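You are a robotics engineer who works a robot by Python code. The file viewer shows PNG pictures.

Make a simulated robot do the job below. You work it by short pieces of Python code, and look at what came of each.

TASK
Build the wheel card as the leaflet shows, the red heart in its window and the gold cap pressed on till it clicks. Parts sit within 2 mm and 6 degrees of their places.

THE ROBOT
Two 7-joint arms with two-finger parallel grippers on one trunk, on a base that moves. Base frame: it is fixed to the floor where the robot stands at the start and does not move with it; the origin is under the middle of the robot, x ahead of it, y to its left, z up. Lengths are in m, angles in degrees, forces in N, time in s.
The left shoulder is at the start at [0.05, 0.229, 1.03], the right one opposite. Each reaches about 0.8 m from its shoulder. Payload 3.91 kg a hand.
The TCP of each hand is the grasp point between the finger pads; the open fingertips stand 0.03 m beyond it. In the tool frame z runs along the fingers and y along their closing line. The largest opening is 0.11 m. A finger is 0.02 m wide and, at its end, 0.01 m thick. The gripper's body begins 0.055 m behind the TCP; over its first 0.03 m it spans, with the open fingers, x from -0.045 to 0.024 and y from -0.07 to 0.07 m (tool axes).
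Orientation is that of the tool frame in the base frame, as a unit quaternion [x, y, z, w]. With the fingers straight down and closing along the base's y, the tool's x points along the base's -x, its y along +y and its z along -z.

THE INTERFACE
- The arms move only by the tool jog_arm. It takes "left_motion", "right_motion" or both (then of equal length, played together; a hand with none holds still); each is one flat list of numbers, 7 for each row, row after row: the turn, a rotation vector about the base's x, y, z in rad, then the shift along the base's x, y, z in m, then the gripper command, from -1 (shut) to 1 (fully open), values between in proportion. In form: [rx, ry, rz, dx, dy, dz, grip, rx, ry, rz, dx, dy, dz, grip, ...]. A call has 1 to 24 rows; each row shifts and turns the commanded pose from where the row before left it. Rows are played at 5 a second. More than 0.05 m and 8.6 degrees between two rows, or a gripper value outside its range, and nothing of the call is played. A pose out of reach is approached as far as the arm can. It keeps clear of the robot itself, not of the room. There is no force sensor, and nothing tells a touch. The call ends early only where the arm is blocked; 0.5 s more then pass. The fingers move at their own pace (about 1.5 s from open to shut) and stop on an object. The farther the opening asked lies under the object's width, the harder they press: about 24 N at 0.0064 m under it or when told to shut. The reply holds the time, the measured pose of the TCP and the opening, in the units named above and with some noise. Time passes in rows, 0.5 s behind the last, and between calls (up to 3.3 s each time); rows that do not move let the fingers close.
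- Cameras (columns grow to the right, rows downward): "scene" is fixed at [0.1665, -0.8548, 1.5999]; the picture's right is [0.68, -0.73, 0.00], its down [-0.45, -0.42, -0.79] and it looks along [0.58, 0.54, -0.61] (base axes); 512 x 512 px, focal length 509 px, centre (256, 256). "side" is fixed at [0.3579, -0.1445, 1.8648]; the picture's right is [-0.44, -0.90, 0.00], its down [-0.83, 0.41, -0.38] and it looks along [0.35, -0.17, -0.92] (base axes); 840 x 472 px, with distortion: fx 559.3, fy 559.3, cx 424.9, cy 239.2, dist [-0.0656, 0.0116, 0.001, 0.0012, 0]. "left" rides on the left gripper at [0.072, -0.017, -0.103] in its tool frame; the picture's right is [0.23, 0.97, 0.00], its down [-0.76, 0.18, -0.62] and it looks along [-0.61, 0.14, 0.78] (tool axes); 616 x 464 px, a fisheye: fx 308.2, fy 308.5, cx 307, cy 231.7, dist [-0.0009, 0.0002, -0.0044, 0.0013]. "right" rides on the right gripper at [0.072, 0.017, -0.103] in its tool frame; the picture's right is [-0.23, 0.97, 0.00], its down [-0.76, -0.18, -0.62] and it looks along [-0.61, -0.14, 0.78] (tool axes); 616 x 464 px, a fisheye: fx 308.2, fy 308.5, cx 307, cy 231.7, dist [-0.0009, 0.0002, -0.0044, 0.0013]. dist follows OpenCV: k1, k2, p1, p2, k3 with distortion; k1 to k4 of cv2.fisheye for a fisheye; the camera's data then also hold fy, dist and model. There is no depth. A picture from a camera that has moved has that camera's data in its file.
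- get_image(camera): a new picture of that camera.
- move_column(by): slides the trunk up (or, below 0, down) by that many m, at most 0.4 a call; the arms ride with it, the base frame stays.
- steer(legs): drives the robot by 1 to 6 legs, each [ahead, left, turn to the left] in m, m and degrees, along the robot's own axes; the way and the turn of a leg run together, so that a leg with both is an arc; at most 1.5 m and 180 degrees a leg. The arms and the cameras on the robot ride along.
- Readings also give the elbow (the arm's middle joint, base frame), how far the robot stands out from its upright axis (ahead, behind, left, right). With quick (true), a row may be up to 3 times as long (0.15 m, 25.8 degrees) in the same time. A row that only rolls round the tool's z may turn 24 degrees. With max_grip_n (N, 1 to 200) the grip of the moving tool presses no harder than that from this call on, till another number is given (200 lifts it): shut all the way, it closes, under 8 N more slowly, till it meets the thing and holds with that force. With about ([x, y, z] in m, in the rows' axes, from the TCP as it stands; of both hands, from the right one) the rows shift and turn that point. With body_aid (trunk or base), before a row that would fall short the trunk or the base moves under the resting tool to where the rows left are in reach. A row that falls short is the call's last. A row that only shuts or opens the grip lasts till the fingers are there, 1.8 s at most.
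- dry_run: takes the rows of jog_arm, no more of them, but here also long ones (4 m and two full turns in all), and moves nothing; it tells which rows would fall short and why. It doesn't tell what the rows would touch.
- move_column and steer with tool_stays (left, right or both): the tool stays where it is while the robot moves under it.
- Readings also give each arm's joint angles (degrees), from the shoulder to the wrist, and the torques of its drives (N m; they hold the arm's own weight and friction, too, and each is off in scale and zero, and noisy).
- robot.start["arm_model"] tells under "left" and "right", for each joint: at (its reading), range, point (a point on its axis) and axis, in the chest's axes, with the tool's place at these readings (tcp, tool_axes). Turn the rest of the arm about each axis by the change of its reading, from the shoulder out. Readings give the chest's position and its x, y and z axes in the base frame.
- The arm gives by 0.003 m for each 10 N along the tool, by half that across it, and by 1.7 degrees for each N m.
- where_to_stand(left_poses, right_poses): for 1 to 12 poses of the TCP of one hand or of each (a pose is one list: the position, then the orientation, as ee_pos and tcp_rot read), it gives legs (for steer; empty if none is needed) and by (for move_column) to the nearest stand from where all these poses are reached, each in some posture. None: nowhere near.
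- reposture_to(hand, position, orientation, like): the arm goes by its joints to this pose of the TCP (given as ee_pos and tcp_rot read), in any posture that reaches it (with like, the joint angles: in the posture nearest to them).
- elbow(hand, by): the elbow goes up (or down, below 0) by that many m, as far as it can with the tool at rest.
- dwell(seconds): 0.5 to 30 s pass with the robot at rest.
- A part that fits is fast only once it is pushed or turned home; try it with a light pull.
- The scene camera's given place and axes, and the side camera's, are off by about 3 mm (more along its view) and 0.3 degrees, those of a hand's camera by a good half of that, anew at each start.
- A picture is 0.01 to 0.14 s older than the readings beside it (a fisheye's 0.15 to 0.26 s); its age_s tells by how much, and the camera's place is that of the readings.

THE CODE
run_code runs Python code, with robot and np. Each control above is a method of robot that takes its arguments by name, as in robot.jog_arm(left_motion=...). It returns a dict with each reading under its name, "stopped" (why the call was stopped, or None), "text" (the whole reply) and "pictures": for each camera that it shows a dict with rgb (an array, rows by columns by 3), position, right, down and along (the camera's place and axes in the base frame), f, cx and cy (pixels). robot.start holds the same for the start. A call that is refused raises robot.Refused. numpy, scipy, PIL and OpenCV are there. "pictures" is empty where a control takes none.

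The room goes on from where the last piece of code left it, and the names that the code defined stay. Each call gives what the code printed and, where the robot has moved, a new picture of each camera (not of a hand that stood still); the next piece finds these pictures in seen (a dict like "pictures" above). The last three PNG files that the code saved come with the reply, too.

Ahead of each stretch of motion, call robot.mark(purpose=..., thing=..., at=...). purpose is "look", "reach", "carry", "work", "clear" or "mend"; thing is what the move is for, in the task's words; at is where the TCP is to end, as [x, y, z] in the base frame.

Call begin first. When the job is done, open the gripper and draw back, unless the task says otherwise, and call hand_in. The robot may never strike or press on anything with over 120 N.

Request:
begin()

```text
The code runs in /workdir/runs/start0.
time: 0.0
left_ee_pos: [0.4626, -0.0124, 1.1331]
left_tcp_rot: [0.0, 1.0, 0.0, -0.001]
left_opening: 0.1099
left_joint angles: [120.3, 0.7, -79.6, 54.3, -69.7, 115.2, -119.0]
left_joint torques: [10.58, 1.54, 4.02, -2.53, 0.01, -0.06, 0.05]
left_elbow: [0.3129, 0.2139, 1.1891]
right_ee_pos: [0.3183, -0.3591, 1.1227]
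right_tcp_rot: [0.0, 1.0, 0.0, 0.0]
right_opening: 0.1102
right_joint angles: [-1.6, 121.3, 34.7, 102.9, -49.7, 109.7, -149.5]
right_joint torques: [5.22, 7.59, 4.22, -3.44, 0.02, -0.01, 0.02]
right_elbow: [0.0733, -0.4864, 1.1989]
trunk travel left (down, up): [-0.25, 0.253]
robot x, y, heading: [0.0014, 0.001, 0.2]
stands out: [0.509, 0.295, 0.295, 0.561]
chest position: [-0.0008, -0.0001, 1.0295]
chest axes: [[1.0, 0.0, 0.0], [0.0, 1.0, 0.0], [0.0, 0.0, 1.0]]
at 0 s; pictures: scene, right, left, side
```

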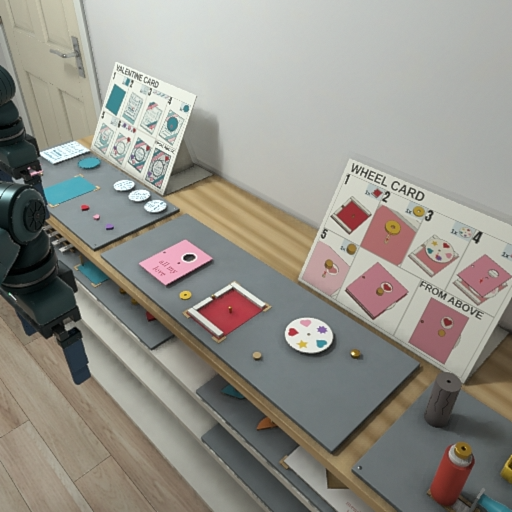

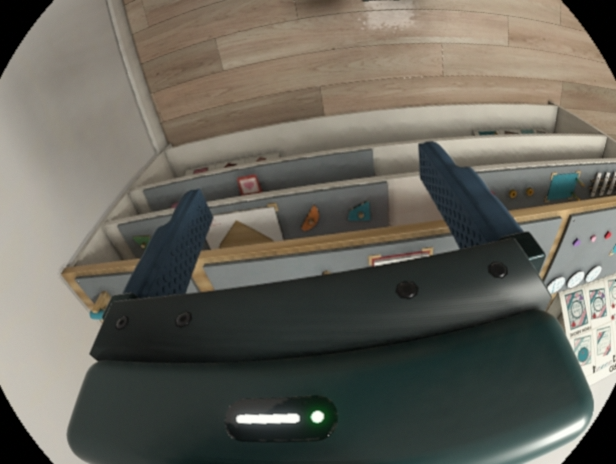

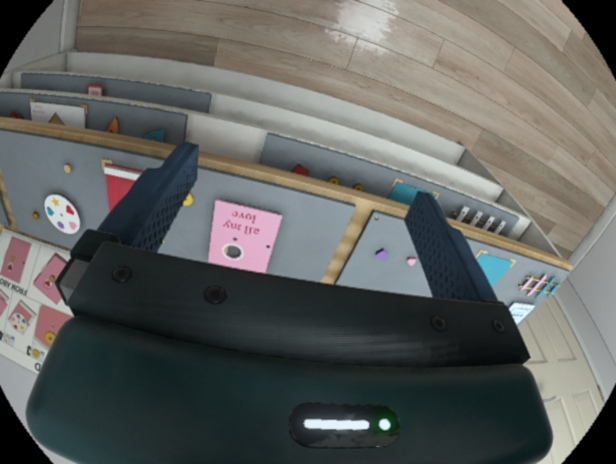

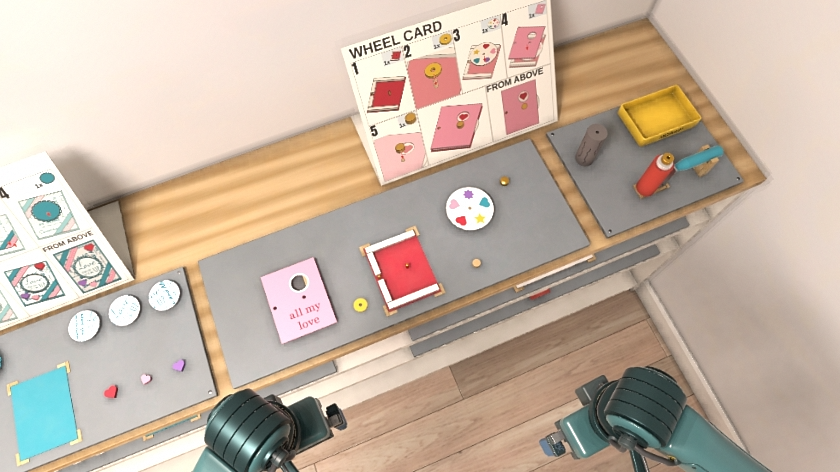

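```python
import cv2, numpy as np
from PIL import Image
print(robot.start.keys())
P=robot.start['pictures']
for k,v in P.items():
    print(k,{a:(b if a!='rgb' else b.shape) for a,b in v.items()})
def crop(img,x0,y0,x1,y1,s,name):
    im=Image.fromarray(np.asarray(img,dtype=np.uint8)).crop((x0,y0,x1,y1))
    im=im.resize((int((x1-x0)*s),int((y1-y0)*s)),Image.LANCZOS); im.save(name)
crop(P['side']['rgb'],330,0,570,190,5,'a.png')
crop(P['scene']['rgb'],290,150,512,390,5,'b.png')
crop(P['side']['rgb'],245,160,535,355,4.5,'c.png')
print(robot.start['arm_model'])
```

```text
dict_keys(['stopped', 'text', 'time', 'left_ee_pos', 'left_tcp_rot', 'left_opening', 'left_joint angles', 'left_joint torques', 'left_elbow', 'right_ee_pos', 'right_tcp_rot', 'right_opening', 'right_joint angles', 'right_joint torques', 'right_elbow', 'trunk travel left (down, up)', 'robot x, y, heading', 'stands out', 'chest position', 'chest axes', 'pictures', 'arm_model'])
scene {'position': array([ 0.1665, -0.8548,  1.5999]), 'right': array([ 0.6797, -0.7335,  0.    ]), 'down': array([-0.4496, -0.4166, -0.7902]), 'along': array([ 0.5796,  0.5371, -0.6129]), 'f': 509.2, 'cx': 256.0, 'cy': 256.0, 'age_s': 0.053, 'rgb': (512, 512, 3)}
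right {'position': array([ 0.2467, -0.3427,  1.2268]), 'right': array([ 2.275e-01,  9.737e-01, -2.000e-04]), 'down': array([ 0.762 , -0.1779,  0.6227]), 'along': array([ 0.6064, -0.1418, -0.7824]), 'f': 308.2, 'cx': 307.0, 'cy': 231.7, 'fy': 308.5, 'dist': array([-0.0009,  0.0002, -0.0044,  0.0013]), 'model': 'fisheye', 'age_s': 0.236, 'rgb': (464, 616, 3)}
left {'position': array([ 0.3915, -0.0289,  1.2365]), 'right': array([-0.2266,  0.974 , -0.0016]), 'down': array([0.7621, 0.1783, 0.6224]), 'along': array([ 0.6065,  0.1398, -0.7827]), 'f': 308.2, 'cx': 307.0, 'cy': 231.7, 'fy': 308.5, 'dist': array([-0.0009,  0.0002, -0.0044,  0.0013]), 'model': 'fisheye', 'age_s': 0.224, 'rgb': (464, 616, 3)}
side {'position': array([ 0.3579, -0.1445,  1.8648]), 'right': array([-0.4424, -0.8968,  0.    ]), 'down': array([-0.8277,  0.4083, -0.3849]), 'along': array([ 0.3452, -0.1703, -0.9229]), 'f': 559.3, 'cx': 424.9, 'cy': 239.2, 'fy': 559.3, 'dist': array([-0.0656,  0.0116,  0.001 ,  0.0012,  0.    ]), 'model': 'radial', 'age_s': 0.032, 'rgb': (472, 840, 3)}
{'left': {'at': [120.25, 0.71, -79.62, 54.26, -69.67, 115.16, -119.04], 'range': [[-66.0, 170.0], [-23.0, 147.0], [-147.0, 147.0], [2.0, 144.0], [-164.0, 164.0], [-115.0, 115.0], [-172.0, 172.0]], 'point': [[0.05, 0.1646, 0.0], [0.05, 0.229, 0.0], [0.1303, 0.2302, 0.0469], [0.3162, 0.2132, 0.1594], [0.3733, 0.1489, 0.2065], [0.4629, -0.0125, 0.2934], [0.463, -0.0125, 0.2384]], 'axis': [[0.0, -1.0, 0.0], [-0.5038, 0.0, 0.8638], [-0.8637, -0.0124, -0.5038], [0.4975, -0.1801, -0.8486], [-0.4394, 0.7911, -0.4256], [0.8742, 0.4856, 0.0], [-0.0002, 0.0004, 1.0]], 'slides': [False, False, False, False, False, False, False], 'tcp': [0.463, -0.0125, 0.1034], 'tool_axes': [[-1.0, -0.0002, -0.0002], [-0.0002, 1.0, -0.0004], [0.0002, -0.0004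, -1.0]]}, 'right': {'at': [-1.55, 121.29, 34.68, 102.85, -49.69, 109.7, -149.46], 'range': [[-66.0, 170.0], [-23.0, 147.0], [-147.0, 147.0], [2.0, 144.0], [-164.0, 164.0], [-115.0, 115.0], [-172.0, 172.0]], 'point': [[0.05, -0.1646, 0.0], [0.05, -0.229, 0.0], [0.0513, -0.3085, 0.0483], [0.0711, -0.488, 0.1702], [0.1529, -0.4574, 0.2147], [0.3184, -0.3599, 0.2834], [0.3184, -0.3599, 0.2284]], 'axis': [[0.0, -1.0, 0.0], [-0.9996, 0.0, 0.0271], [0.014, -0.8546, 0.5192], [-0.5498, 0.4271, 0.7179], [0.8111, 0.4782, 0.3367], [-0.5078, 0.8615, -0.0003], [-0.0002, -0.0005, -1.0]], 'slides': [False, False, False, False, False, False, False], 'tcp': [0.3183, -0.36, 0.0934], 'tool_axes': [[-1.0, 0.0004, 0.0002], [0.0004, 1.0, -0.0005], [-0.0002, -0.0005, -1.0]]}}
at 0 s; pictures: a.png, b.png, c.png
```

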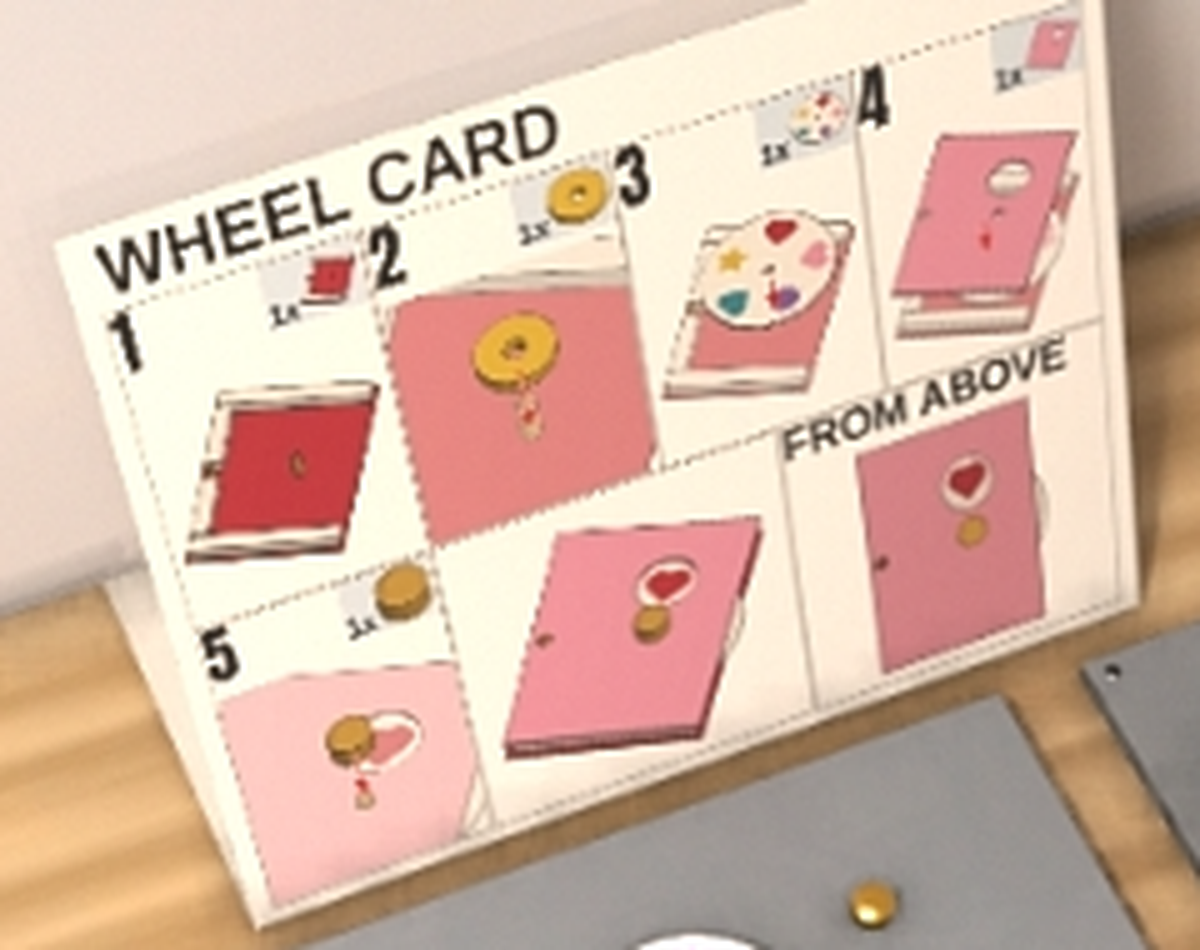

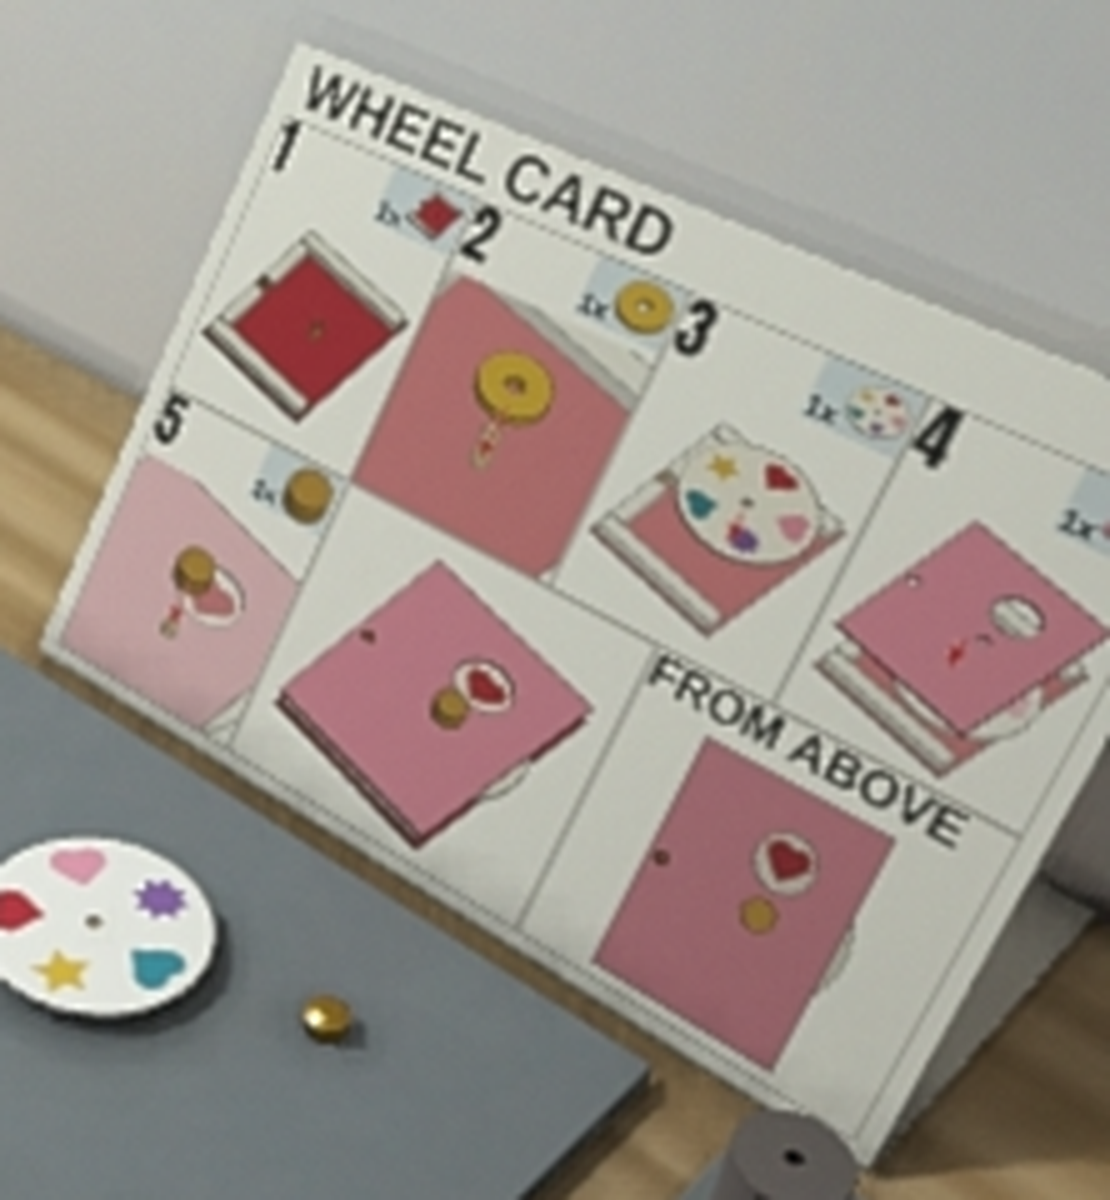

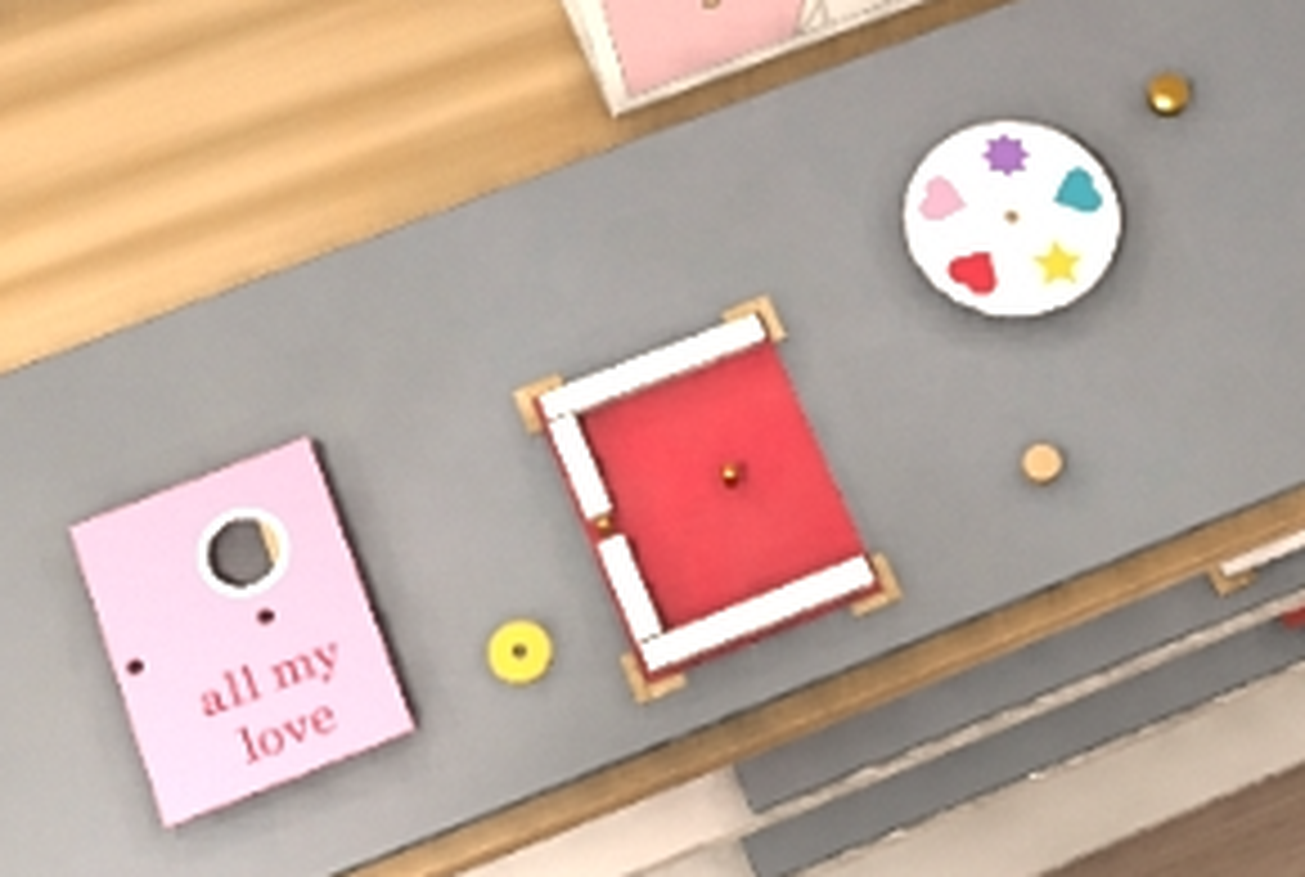

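```python
def avg(cam,n=6):
    L=[]
    for i in range(n):
        r=robot.get_image(camera=cam)
        p=r['pictures'][cam]; L.append(p['rgb'].astype(float))
    p=dict(p); p['rgb']=np.mean(L,0).round().astype(np.uint8); return p
S0=avg('side');C0=avg('scene')
print(S0['position'],C0['position'])
crop(C0['rgb'],130,230,280,350,8,'a.png')
crop(C0['rgb'],240,300,380,380,9,'b.png')
crop(P['left']['rgb'],20,140,300,290,5,'c.png')
```

```text
[ 0.3579 -0.1445  1.8648] [ 0.1665 -0.8548  1.5999]
at 0 s; pictures: a.png, b.png, c.png
```

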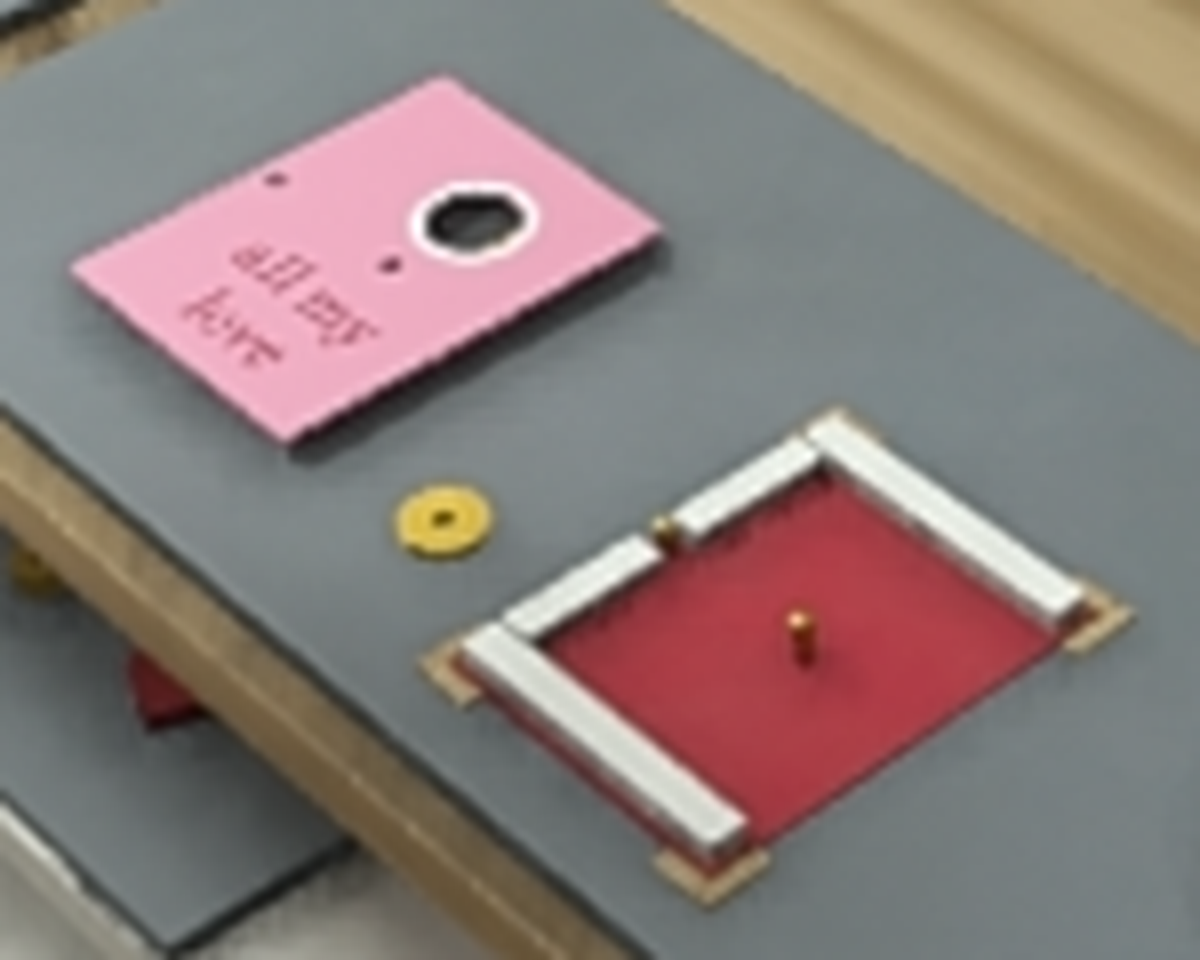

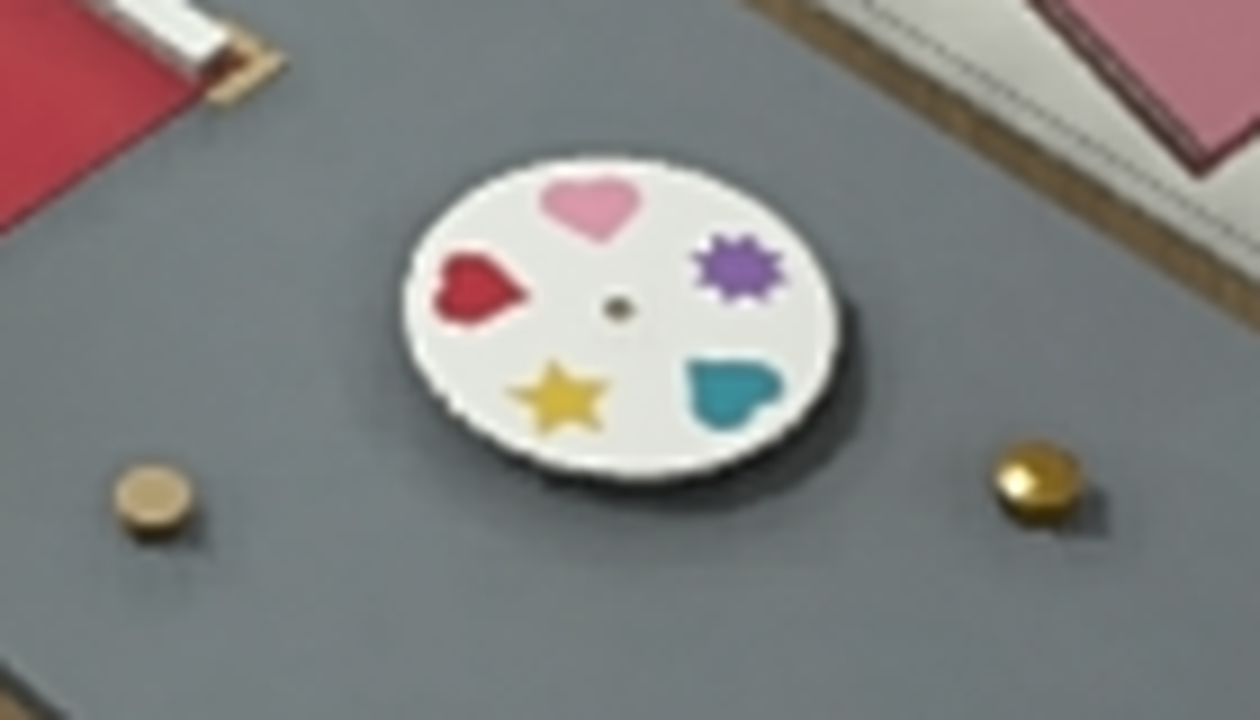

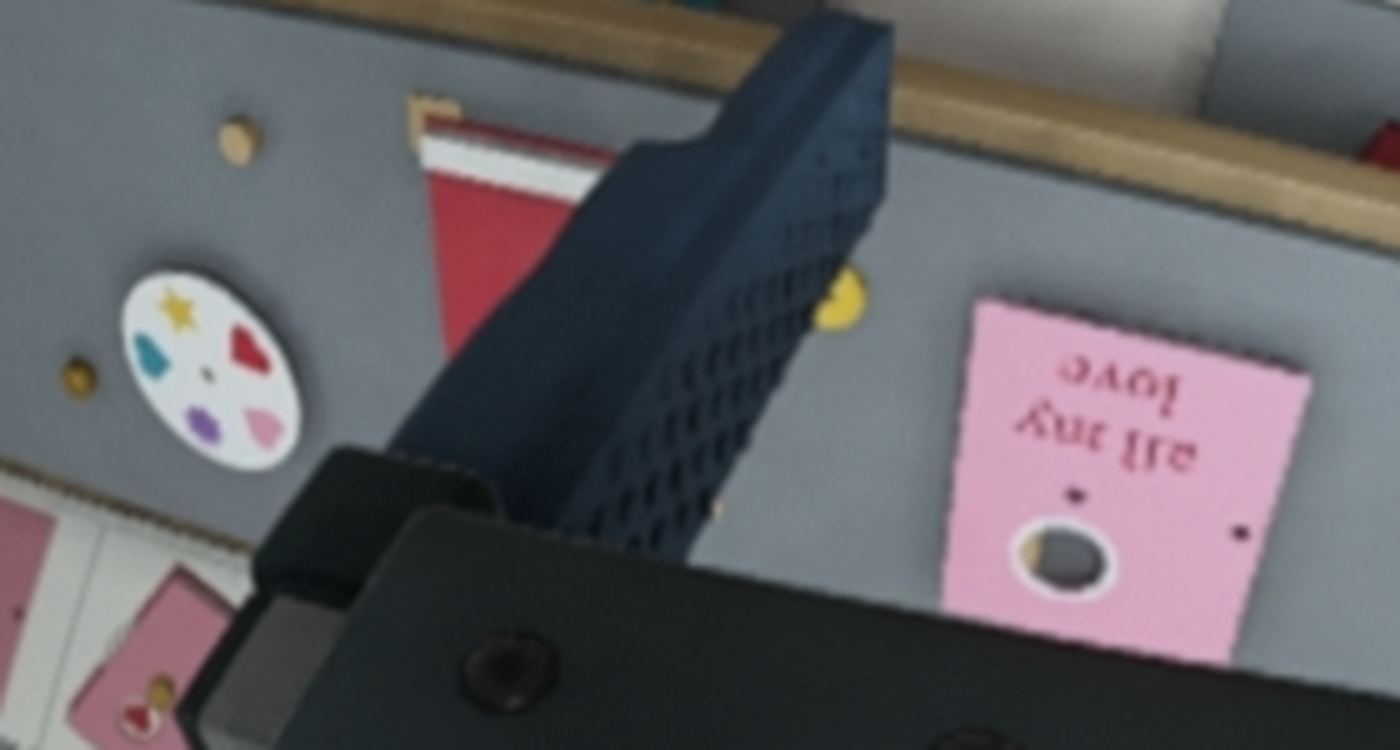

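```python
from scipy.spatial.transform import Rotation as Rot
from scipy.optimize import least_squares
def camR(p):
    R=np.stack([p['right'],p['down'],p['along']],1).astype(float)
    u,s,vt=np.linalg.svd(R); return u@vt
def proj(p,X):
    X=np.atleast_2d(np.asarray(X,float))
    c=(X-np.asarray(p['position']))@camR(p)
    fy=p.get('fy',p['f']); m=p.get('model')
    x=c[:,0]/c[:,2]; y=c[:,1]/c[:,2]
    if m=='fisheye':
        rr=np.hypot(c[:,0],c[:,1]); th=np.arctan2(rr,c[:,2]); k=p['dist']
        td=th*(1+k[0]*th**2+k[1]*th**4+k[2]*th**6+k[3]*th**8)
        x=c[:,0]/np.maximum(rr,1e-12)*td; y=c[:,1]/np.maximum(rr,1e-12)*td
    elif m=='radial':
        k1,k2,p1,p2,k3=p['dist']; r2=x*x+y*y; g=1+k1*r2+k2*r2**2+k3*r2**3
        x,y=x*g+2*p1*x*y+p2*(r2+2*x*x), y*g+p1*(r2+2*y*y)+2*p2*x*y
    return np.stack([p['cx']+p['f']*x,p['cy']+fy*y],1)
def ray(p,uv):
    uv=np.atleast_2d(np.asarray(uv,float)); fy=p.get('fy',p['f']); m=p.get('model')
    x=(uv[:,0]-p['cx'])/p['f']; y=(uv[:,1]-p['cy'])/fy
    if m=='fisheye':
        td=np.hypot(x,y); th=td.copy(); k=p['dist']
        for i in range(20): th=td/(1+k[0]*th**2+k[1]*th**4+k[2]*th**6+k[3]*th**8)
        s=np.sin(th)/np.maximum(td,1e-12); d=np.stack([x*s,y*s,np.cos(th)],1)
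    else:
        if m=='radial':
            k1,k2,p1,p2,k3=p['dist']; x0,y0=x.copy(),y.copy()
            for i in range(20):
                r2=x*x+y*y; g=1+k1*r2+k2*r2**2+k3*r2**3
                x,y=(x0-2*p1*x*y-p2*(r2+2*x*x))/g,(y0-p1*(r2+2*y*y)-2*p2*x*y)/g
        d=np.stack([x,y,np.ones_like(x)],1); d/=np.linalg.norm(d,axis=1)[:,None]
    return d@camR(p).T
def onz(p,uv,z):
    d=ray(p,uv); o=np.asarray(p['position']); t=(z-o[2])/d[:,2]; return o+d*t[:,None]
def tri(obs):
    A=np.zeros((3,3));b=np.zeros(3)
    for p,uv in obs:
        d=ray(p,uv)[0]; M=np.eye(3)-np.outer(d,d); A+=M; b+=M@np.asarray(p['position'])
    X=np.linalg.solve(A,b)
    return X,[np.round(proj(p,X)[0]-uv,2) for p,uv in obs]
# crop coordinates -> pixel (centre convention: pixel centre = integer)
def cp(x0,y0,s): return lambda u,v: np.array([x0+u/s-0.5,y0+v/s-0.5])
sd=cp(245,160,4.5); sa=cp(130,230,8); sb=cp(240,300,9); lf=cp(20,140,5)
L0=P['left']
F={'cov_hole':[(S0,sd(266,616)),(C0,sa(391,265)),(L0,lf(1075,495))],
'cov_hole2':[(S0,sd(136,666)),(C0,sa(275,180)),(L0,lf(1240,533))],
'cov_win':[(S0,sd(243,552)),(C0,sa(474,222)),(L0,lf(1064,558))],
'cov_FL':[(S0,sd(69,528)),(C0,sa(444,72))],
'cov_FR':[(S0,sd(309,435)),(C0,sa(666,229))],
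'cov_NR':[(S0,sd(416,728)),(C0,sa(287,445)),(L0,lf(978,297))],
'cov_NL':[(S0,sd(167,828)),(C0,sa(68,269)),(L0,lf(1311,376))],
'washer':[(S0,sd(520,651)),(C0,sa(444,518))],
'pin_top':[(S0,sd(730,471)),(C0,sa(800,622))],
'pin2':[(S0,sd(603,522)),(C0,sa(665,528))],
'wheel':[(S0,sd(1012,216)),(C0,sb(618,308)),(L0,lf(208,374))],
'red':[(S0,sd(973,273)),(C0,sb(475,290)),(L0,lf(249,349))],
'cap':[(S0,sd(1168,92)),(C0,sb(1038,476)),(L0,lf(78,378))],
'wood':[(S0,sd(1042,463)),(C0,sb(153,494)),(L0,lf(236,143))],
'jigFL':[(S0,sd(514,391)),(C0,sa(836,405))],
'jigFR':[(S0,sd(768,296)),(C0,sa(1135,612))],
'jigNR':[(S0,sd(901,597)),(C0,sa(708,906)),(L0,lf(407,94))],
'jigNL':[(S0,sd(640,703)),(C0,sa(418,665))],
'railNR':[(S0,sd(875,581)),(C0,sa(708,847))],
}
X={}
for k,o in F.items():
    X[k],e=tri(o[:2]); print(k,X[k].round(4),e, tri(o)[0].round(4) if len(o)>2 else '',tri(o)[1] if len(o)>2 else '')
```

```text
cov_hole [ 0.7368 -0.0736  0.8433] [array([-0.01, -0.21]), array([-0.15,  0.08])] [ 0.7365 -0.0742  0.8446] [array([ 0.23, -0.4 ]), array([-0.12, -0.15]), array([ 0.28, -0.32])]
cov_hole2 [ 0.7401 -0.0159  0.8437] [array([0.  , 0.01]), array([ 0.01, -0.  ])] [ 0.7397 -0.0167  0.845 ] [array([ 0.3 , -0.19]), array([ 0.05, -0.23]), array([ 0.34, -0.3 ])]
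cov_win [ 0.768  -0.0751  0.8425] [array([-0.01, -0.21]), array([-0.14,  0.08])] [ 0.7676 -0.0759  0.8437] [array([ 0.32, -0.35]), array([-0.13, -0.08]), array([ 0.33, -0.13])]
cov_FL [ 0.811  -0.0115  0.8443] [array([-0.02, -0.37]), array([-0.24,  0.14])]  
cov_FR [ 0.805  -0.1207  0.843 ] [array([-0.01, -0.11]), array([-0.08,  0.05])]  
cov_NR [ 0.6651 -0.112   0.8407] [array([-0.03, -0.39]), array([-0.29,  0.15])] [ 0.6652 -0.1124  0.8417] [array([ 0.04, -0.65]), array([-0.21, -0.15]), array([ 0.19, -0.63])]
cov_NL [ 0.6709 -0.0031  0.8421] [array([-0.02, -0.3 ]), array([-0.21,  0.11])] [ 0.6706 -0.0043  0.8439] [array([ 0.41, -0.63]), array([-0.12, -0.21]), array([ 0.58, -0.48])]
washer [ 0.6776 -0.1645  0.8368] [array([-0.03, -0.4 ]), array([-0.3 ,  0.17])]  
pin_top [ 0.7064 -0.2773  0.8501] [array([-0.01, -0.16]), array([-0.13,  0.08])]  
pin2 [ 0.7115 -0.2192  0.8445] [array([-0.01, -0.2 ]), array([-0.15,  0.09])]  
wheel [ 0.7628 -0.4447  0.845 ] [array([-0.01, -0.5 ]), array([-0.42,  0.27])] [ 0.7633 -0.4445  0.8445] [array([-0.21, -0.52]), array([-0.37,  0.29]), array([-0.13, -0.12])]
red [ 0.7466 -0.4165  0.8431] [array([-0.01, -0.6 ]), array([-0.5 ,  0.32])] [ 0.7464 -0.4165  0.8435] [array([ 0.07, -0.65]), array([-0.51,  0.23]), array([ 0.07, -0.08])]
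cap [ 0.7885 -0.5404  0.8414] [array([ 0.01, -0.45]), array([-0.4 ,  0.27])] [ 0.7891 -0.5403  0.8397] [array([-0.29, -0.27]), array([-0.37,  0.65]), array([-0.22,  0.33])]
wood [ 0.6545 -0.4021  0.8401] [array([-0.05, -0.79]), array([-0.68,  0.41])] [ 0.6549 -0.402   0.8402] [array([-0.18, -0.95]), array([-0.59,  0.23]), array([-0.02, -0.44])]
jigFL [ 0.7874 -0.2098  0.836 ] [array([-0.01, -0.19]), array([-0.14,  0.09])]  
jigFR [ 0.7796 -0.3307  0.8366] [array([-0.02, -0.63]), array([-0.49,  0.31])]  
jigNR [ 0.629  -0.3206  0.8335] [array([-0.05, -0.61]), array([-0.51,  0.29])] [ 0.6288 -0.321   0.835 ] [array([ 0.2 , -0.86]), array([-0.45, -0.07]), array([ 0.32, -0.5 ])]
jigNL [ 0.636  -0.201   0.8335] [array([-0.05, -0.62]), array([-0.49,  0.27])]  
railNR [ 0.6377 -0.3124  0.8423] [array([-0.04, -0.51]), array([-0.42,  0.24])]
at 0 s; pictures: none, as the robot has not moved
```

```python
def ortho(p,cx,cy,z,half,res=0.0002,name=None,grid=0.01,hy=None):
    # up = +x, left = +y
    hy=hy or half
    n=int(round(2*half/res)); m=int(round(2*hy/res))
    xs=cx+half-(np.arange(n)+.5)*res; ys=cy+hy-(np.arange(m)+.5)*res
    XX,YY=np.meshgrid(xs,ys,indexing='ij')
    uv=proj(p,np.stack([XX.ravel(),YY.ravel(),np.full(XX.size,z)],1)).astype(np.float32)
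    im=cv2.remap(np.ascontiguousarray(p['rgb']),uv[:,0].reshape(n,m),uv[:,1].reshape(n,m),cv2.INTER_CUBIC)
    if grid:
        for g in np.arange(np.ceil((cx-half)/grid),np.floor((cx+half)/grid)+1):
            r=int(round((cx+half-g*grid)/res)); cv2.line(im,(0,r),(12,r),(0,255,0),1); cv2.putText(im,'%.3f'%(g*grid),(14,r+4),0,0.35,(0,255,0),1)
            for h in np.arange(np.ceil((cy-hy)/grid),np.floor((cy+hy)/grid)+1):
                c=int(round((cy+hy-h*grid)/res)); cv2.circle(im,(c,r),1,(0,255,0),-1)
        for h in np.arange(np.ceil((cy-hy)/grid),np.floor((cy+hy)/grid)+1):
            c=int(round((cy+hy-h*grid)/res)); cv2.putText(im,'%.0f'%(h*grid*1000),(c-14,12),0,0.35,(0,255,0),1)
    if name: Image.fromarray(im).save(name)
    return im
ortho(S0,0.73,-0.09,0.843,0.1,name='a.png',hy=0.11)
ortho(S0,0.71,-0.265,0.842,0.1,name='b.png')
ortho(S0,0.73,-0.47,0.844,0.1,name='c.png',hy=0.1);
```

```text
at 0 s; pictures: a.png, b.png, c.png
```

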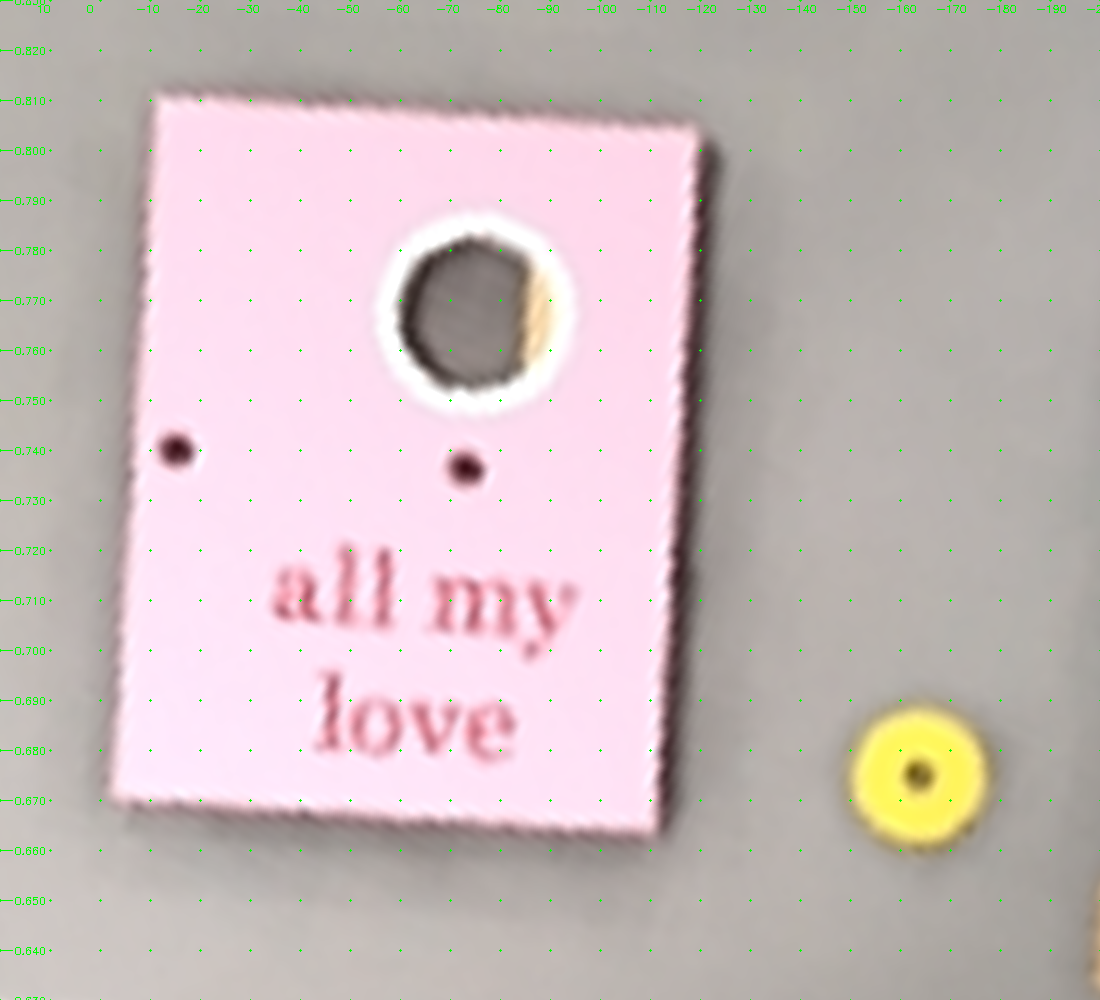

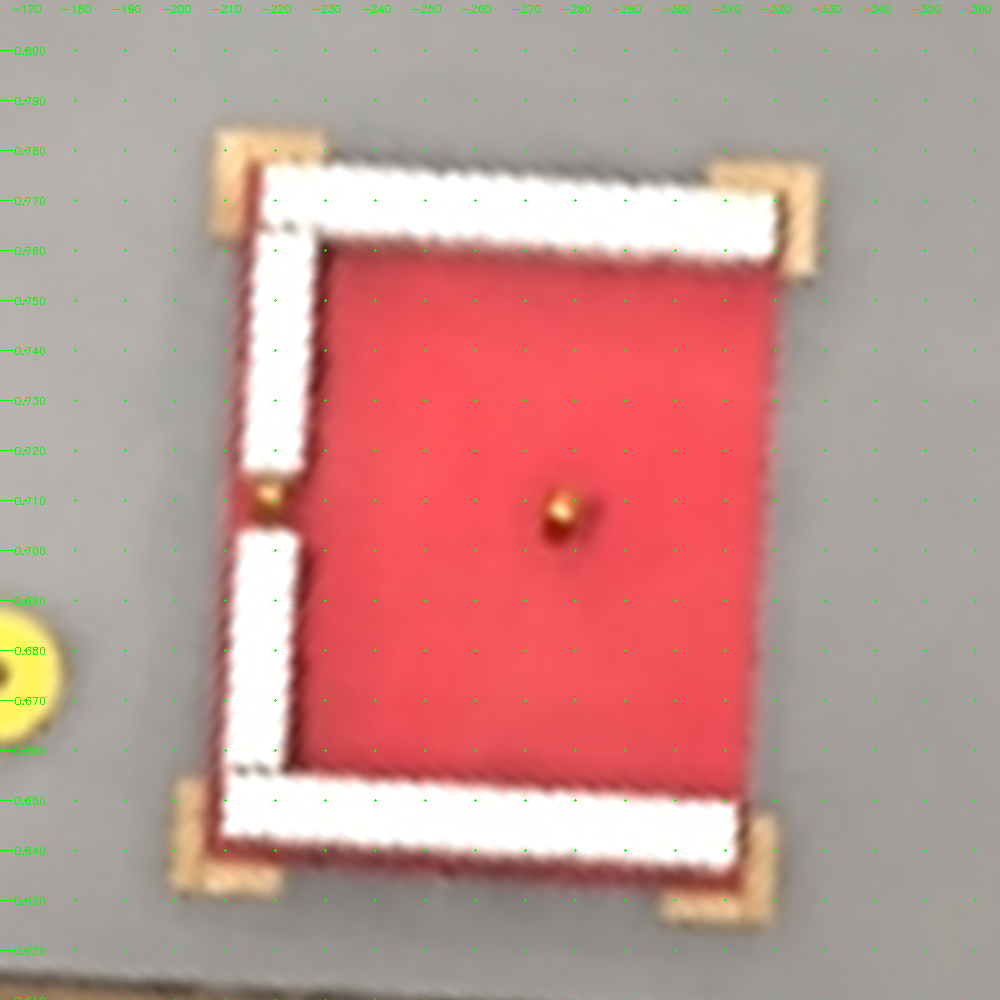

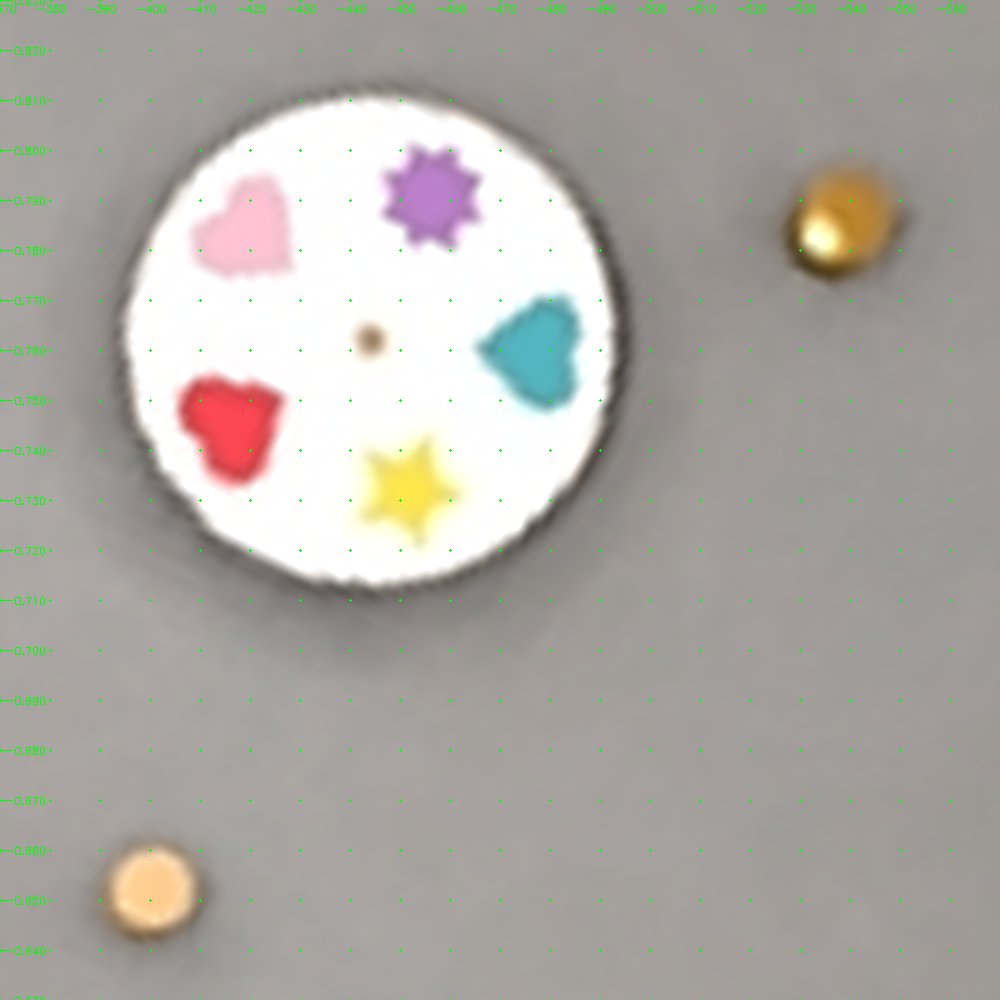

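```python
def Rdown(psi,tilt=0):
    return Rot.from_euler('z',psi,degrees=True)*Rot.from_quat([0,1,0,0])
def pose(x,y,z,psi): return [x,y,z]+list(Rdown(psi).as_quat())
Lp=[pose(.678,-.164,.865,0),pose(.706,-.277,.865,0),pose(.706,-.277,.92,0),pose(.77,-.065,.865,-3),pose(.74,-.27,.87,-3),pose(.74,-.065,.98,-3)]
Rp=[pose(.763,-.445,.865,77),pose(.706,-.277,.865,-48),pose(.788,-.54,.865,0),pose(.788,-.54,.95,0),pose(.706,-.277,.87,0)]
r=robot.where_to_stand(left_poses=Lp,right_poses=Rp); print(r['text'])
for i in range(5):
    r=robot.get_image(camera='left'); p=r['pictures']['left']
    print(p['position'],p['along'],r.get('left_ee_pos'),r.get('left_tcp_rot'),r.get('left_opening'),r.get('time'))
print(r.keys())
crop(S0['rgb'],180,180,780,472,2.3,'a.png')
crop(C0['rgb'],0,200,400,512,3,'b.png')
```

```text
legs: [[0.3, -0.225, 0.0]]
by: 0.0
[ 0.3915 -0.0289  1.2365] [ 0.6065  0.1398 -0.7827] None None None None
[ 0.3915 -0.0289  1.2365] [ 0.6065  0.1398 -0.7827] None None None None
[ 0.3915 -0.0289  1.2365] [ 0.6065  0.1398 -0.7827] None None None None
[ 0.3915 -0.0289  1.2365] [ 0.6065  0.1398 -0.7827] None None None None
[ 0.3915 -0.0289  1.2365] [ 0.6065  0.1398 -0.7827] None None None None
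dict_keys(['stopped', 'text', 'taken', 'pictures'])
at 0 s; pictures: scene, side, a.png, b.png
```

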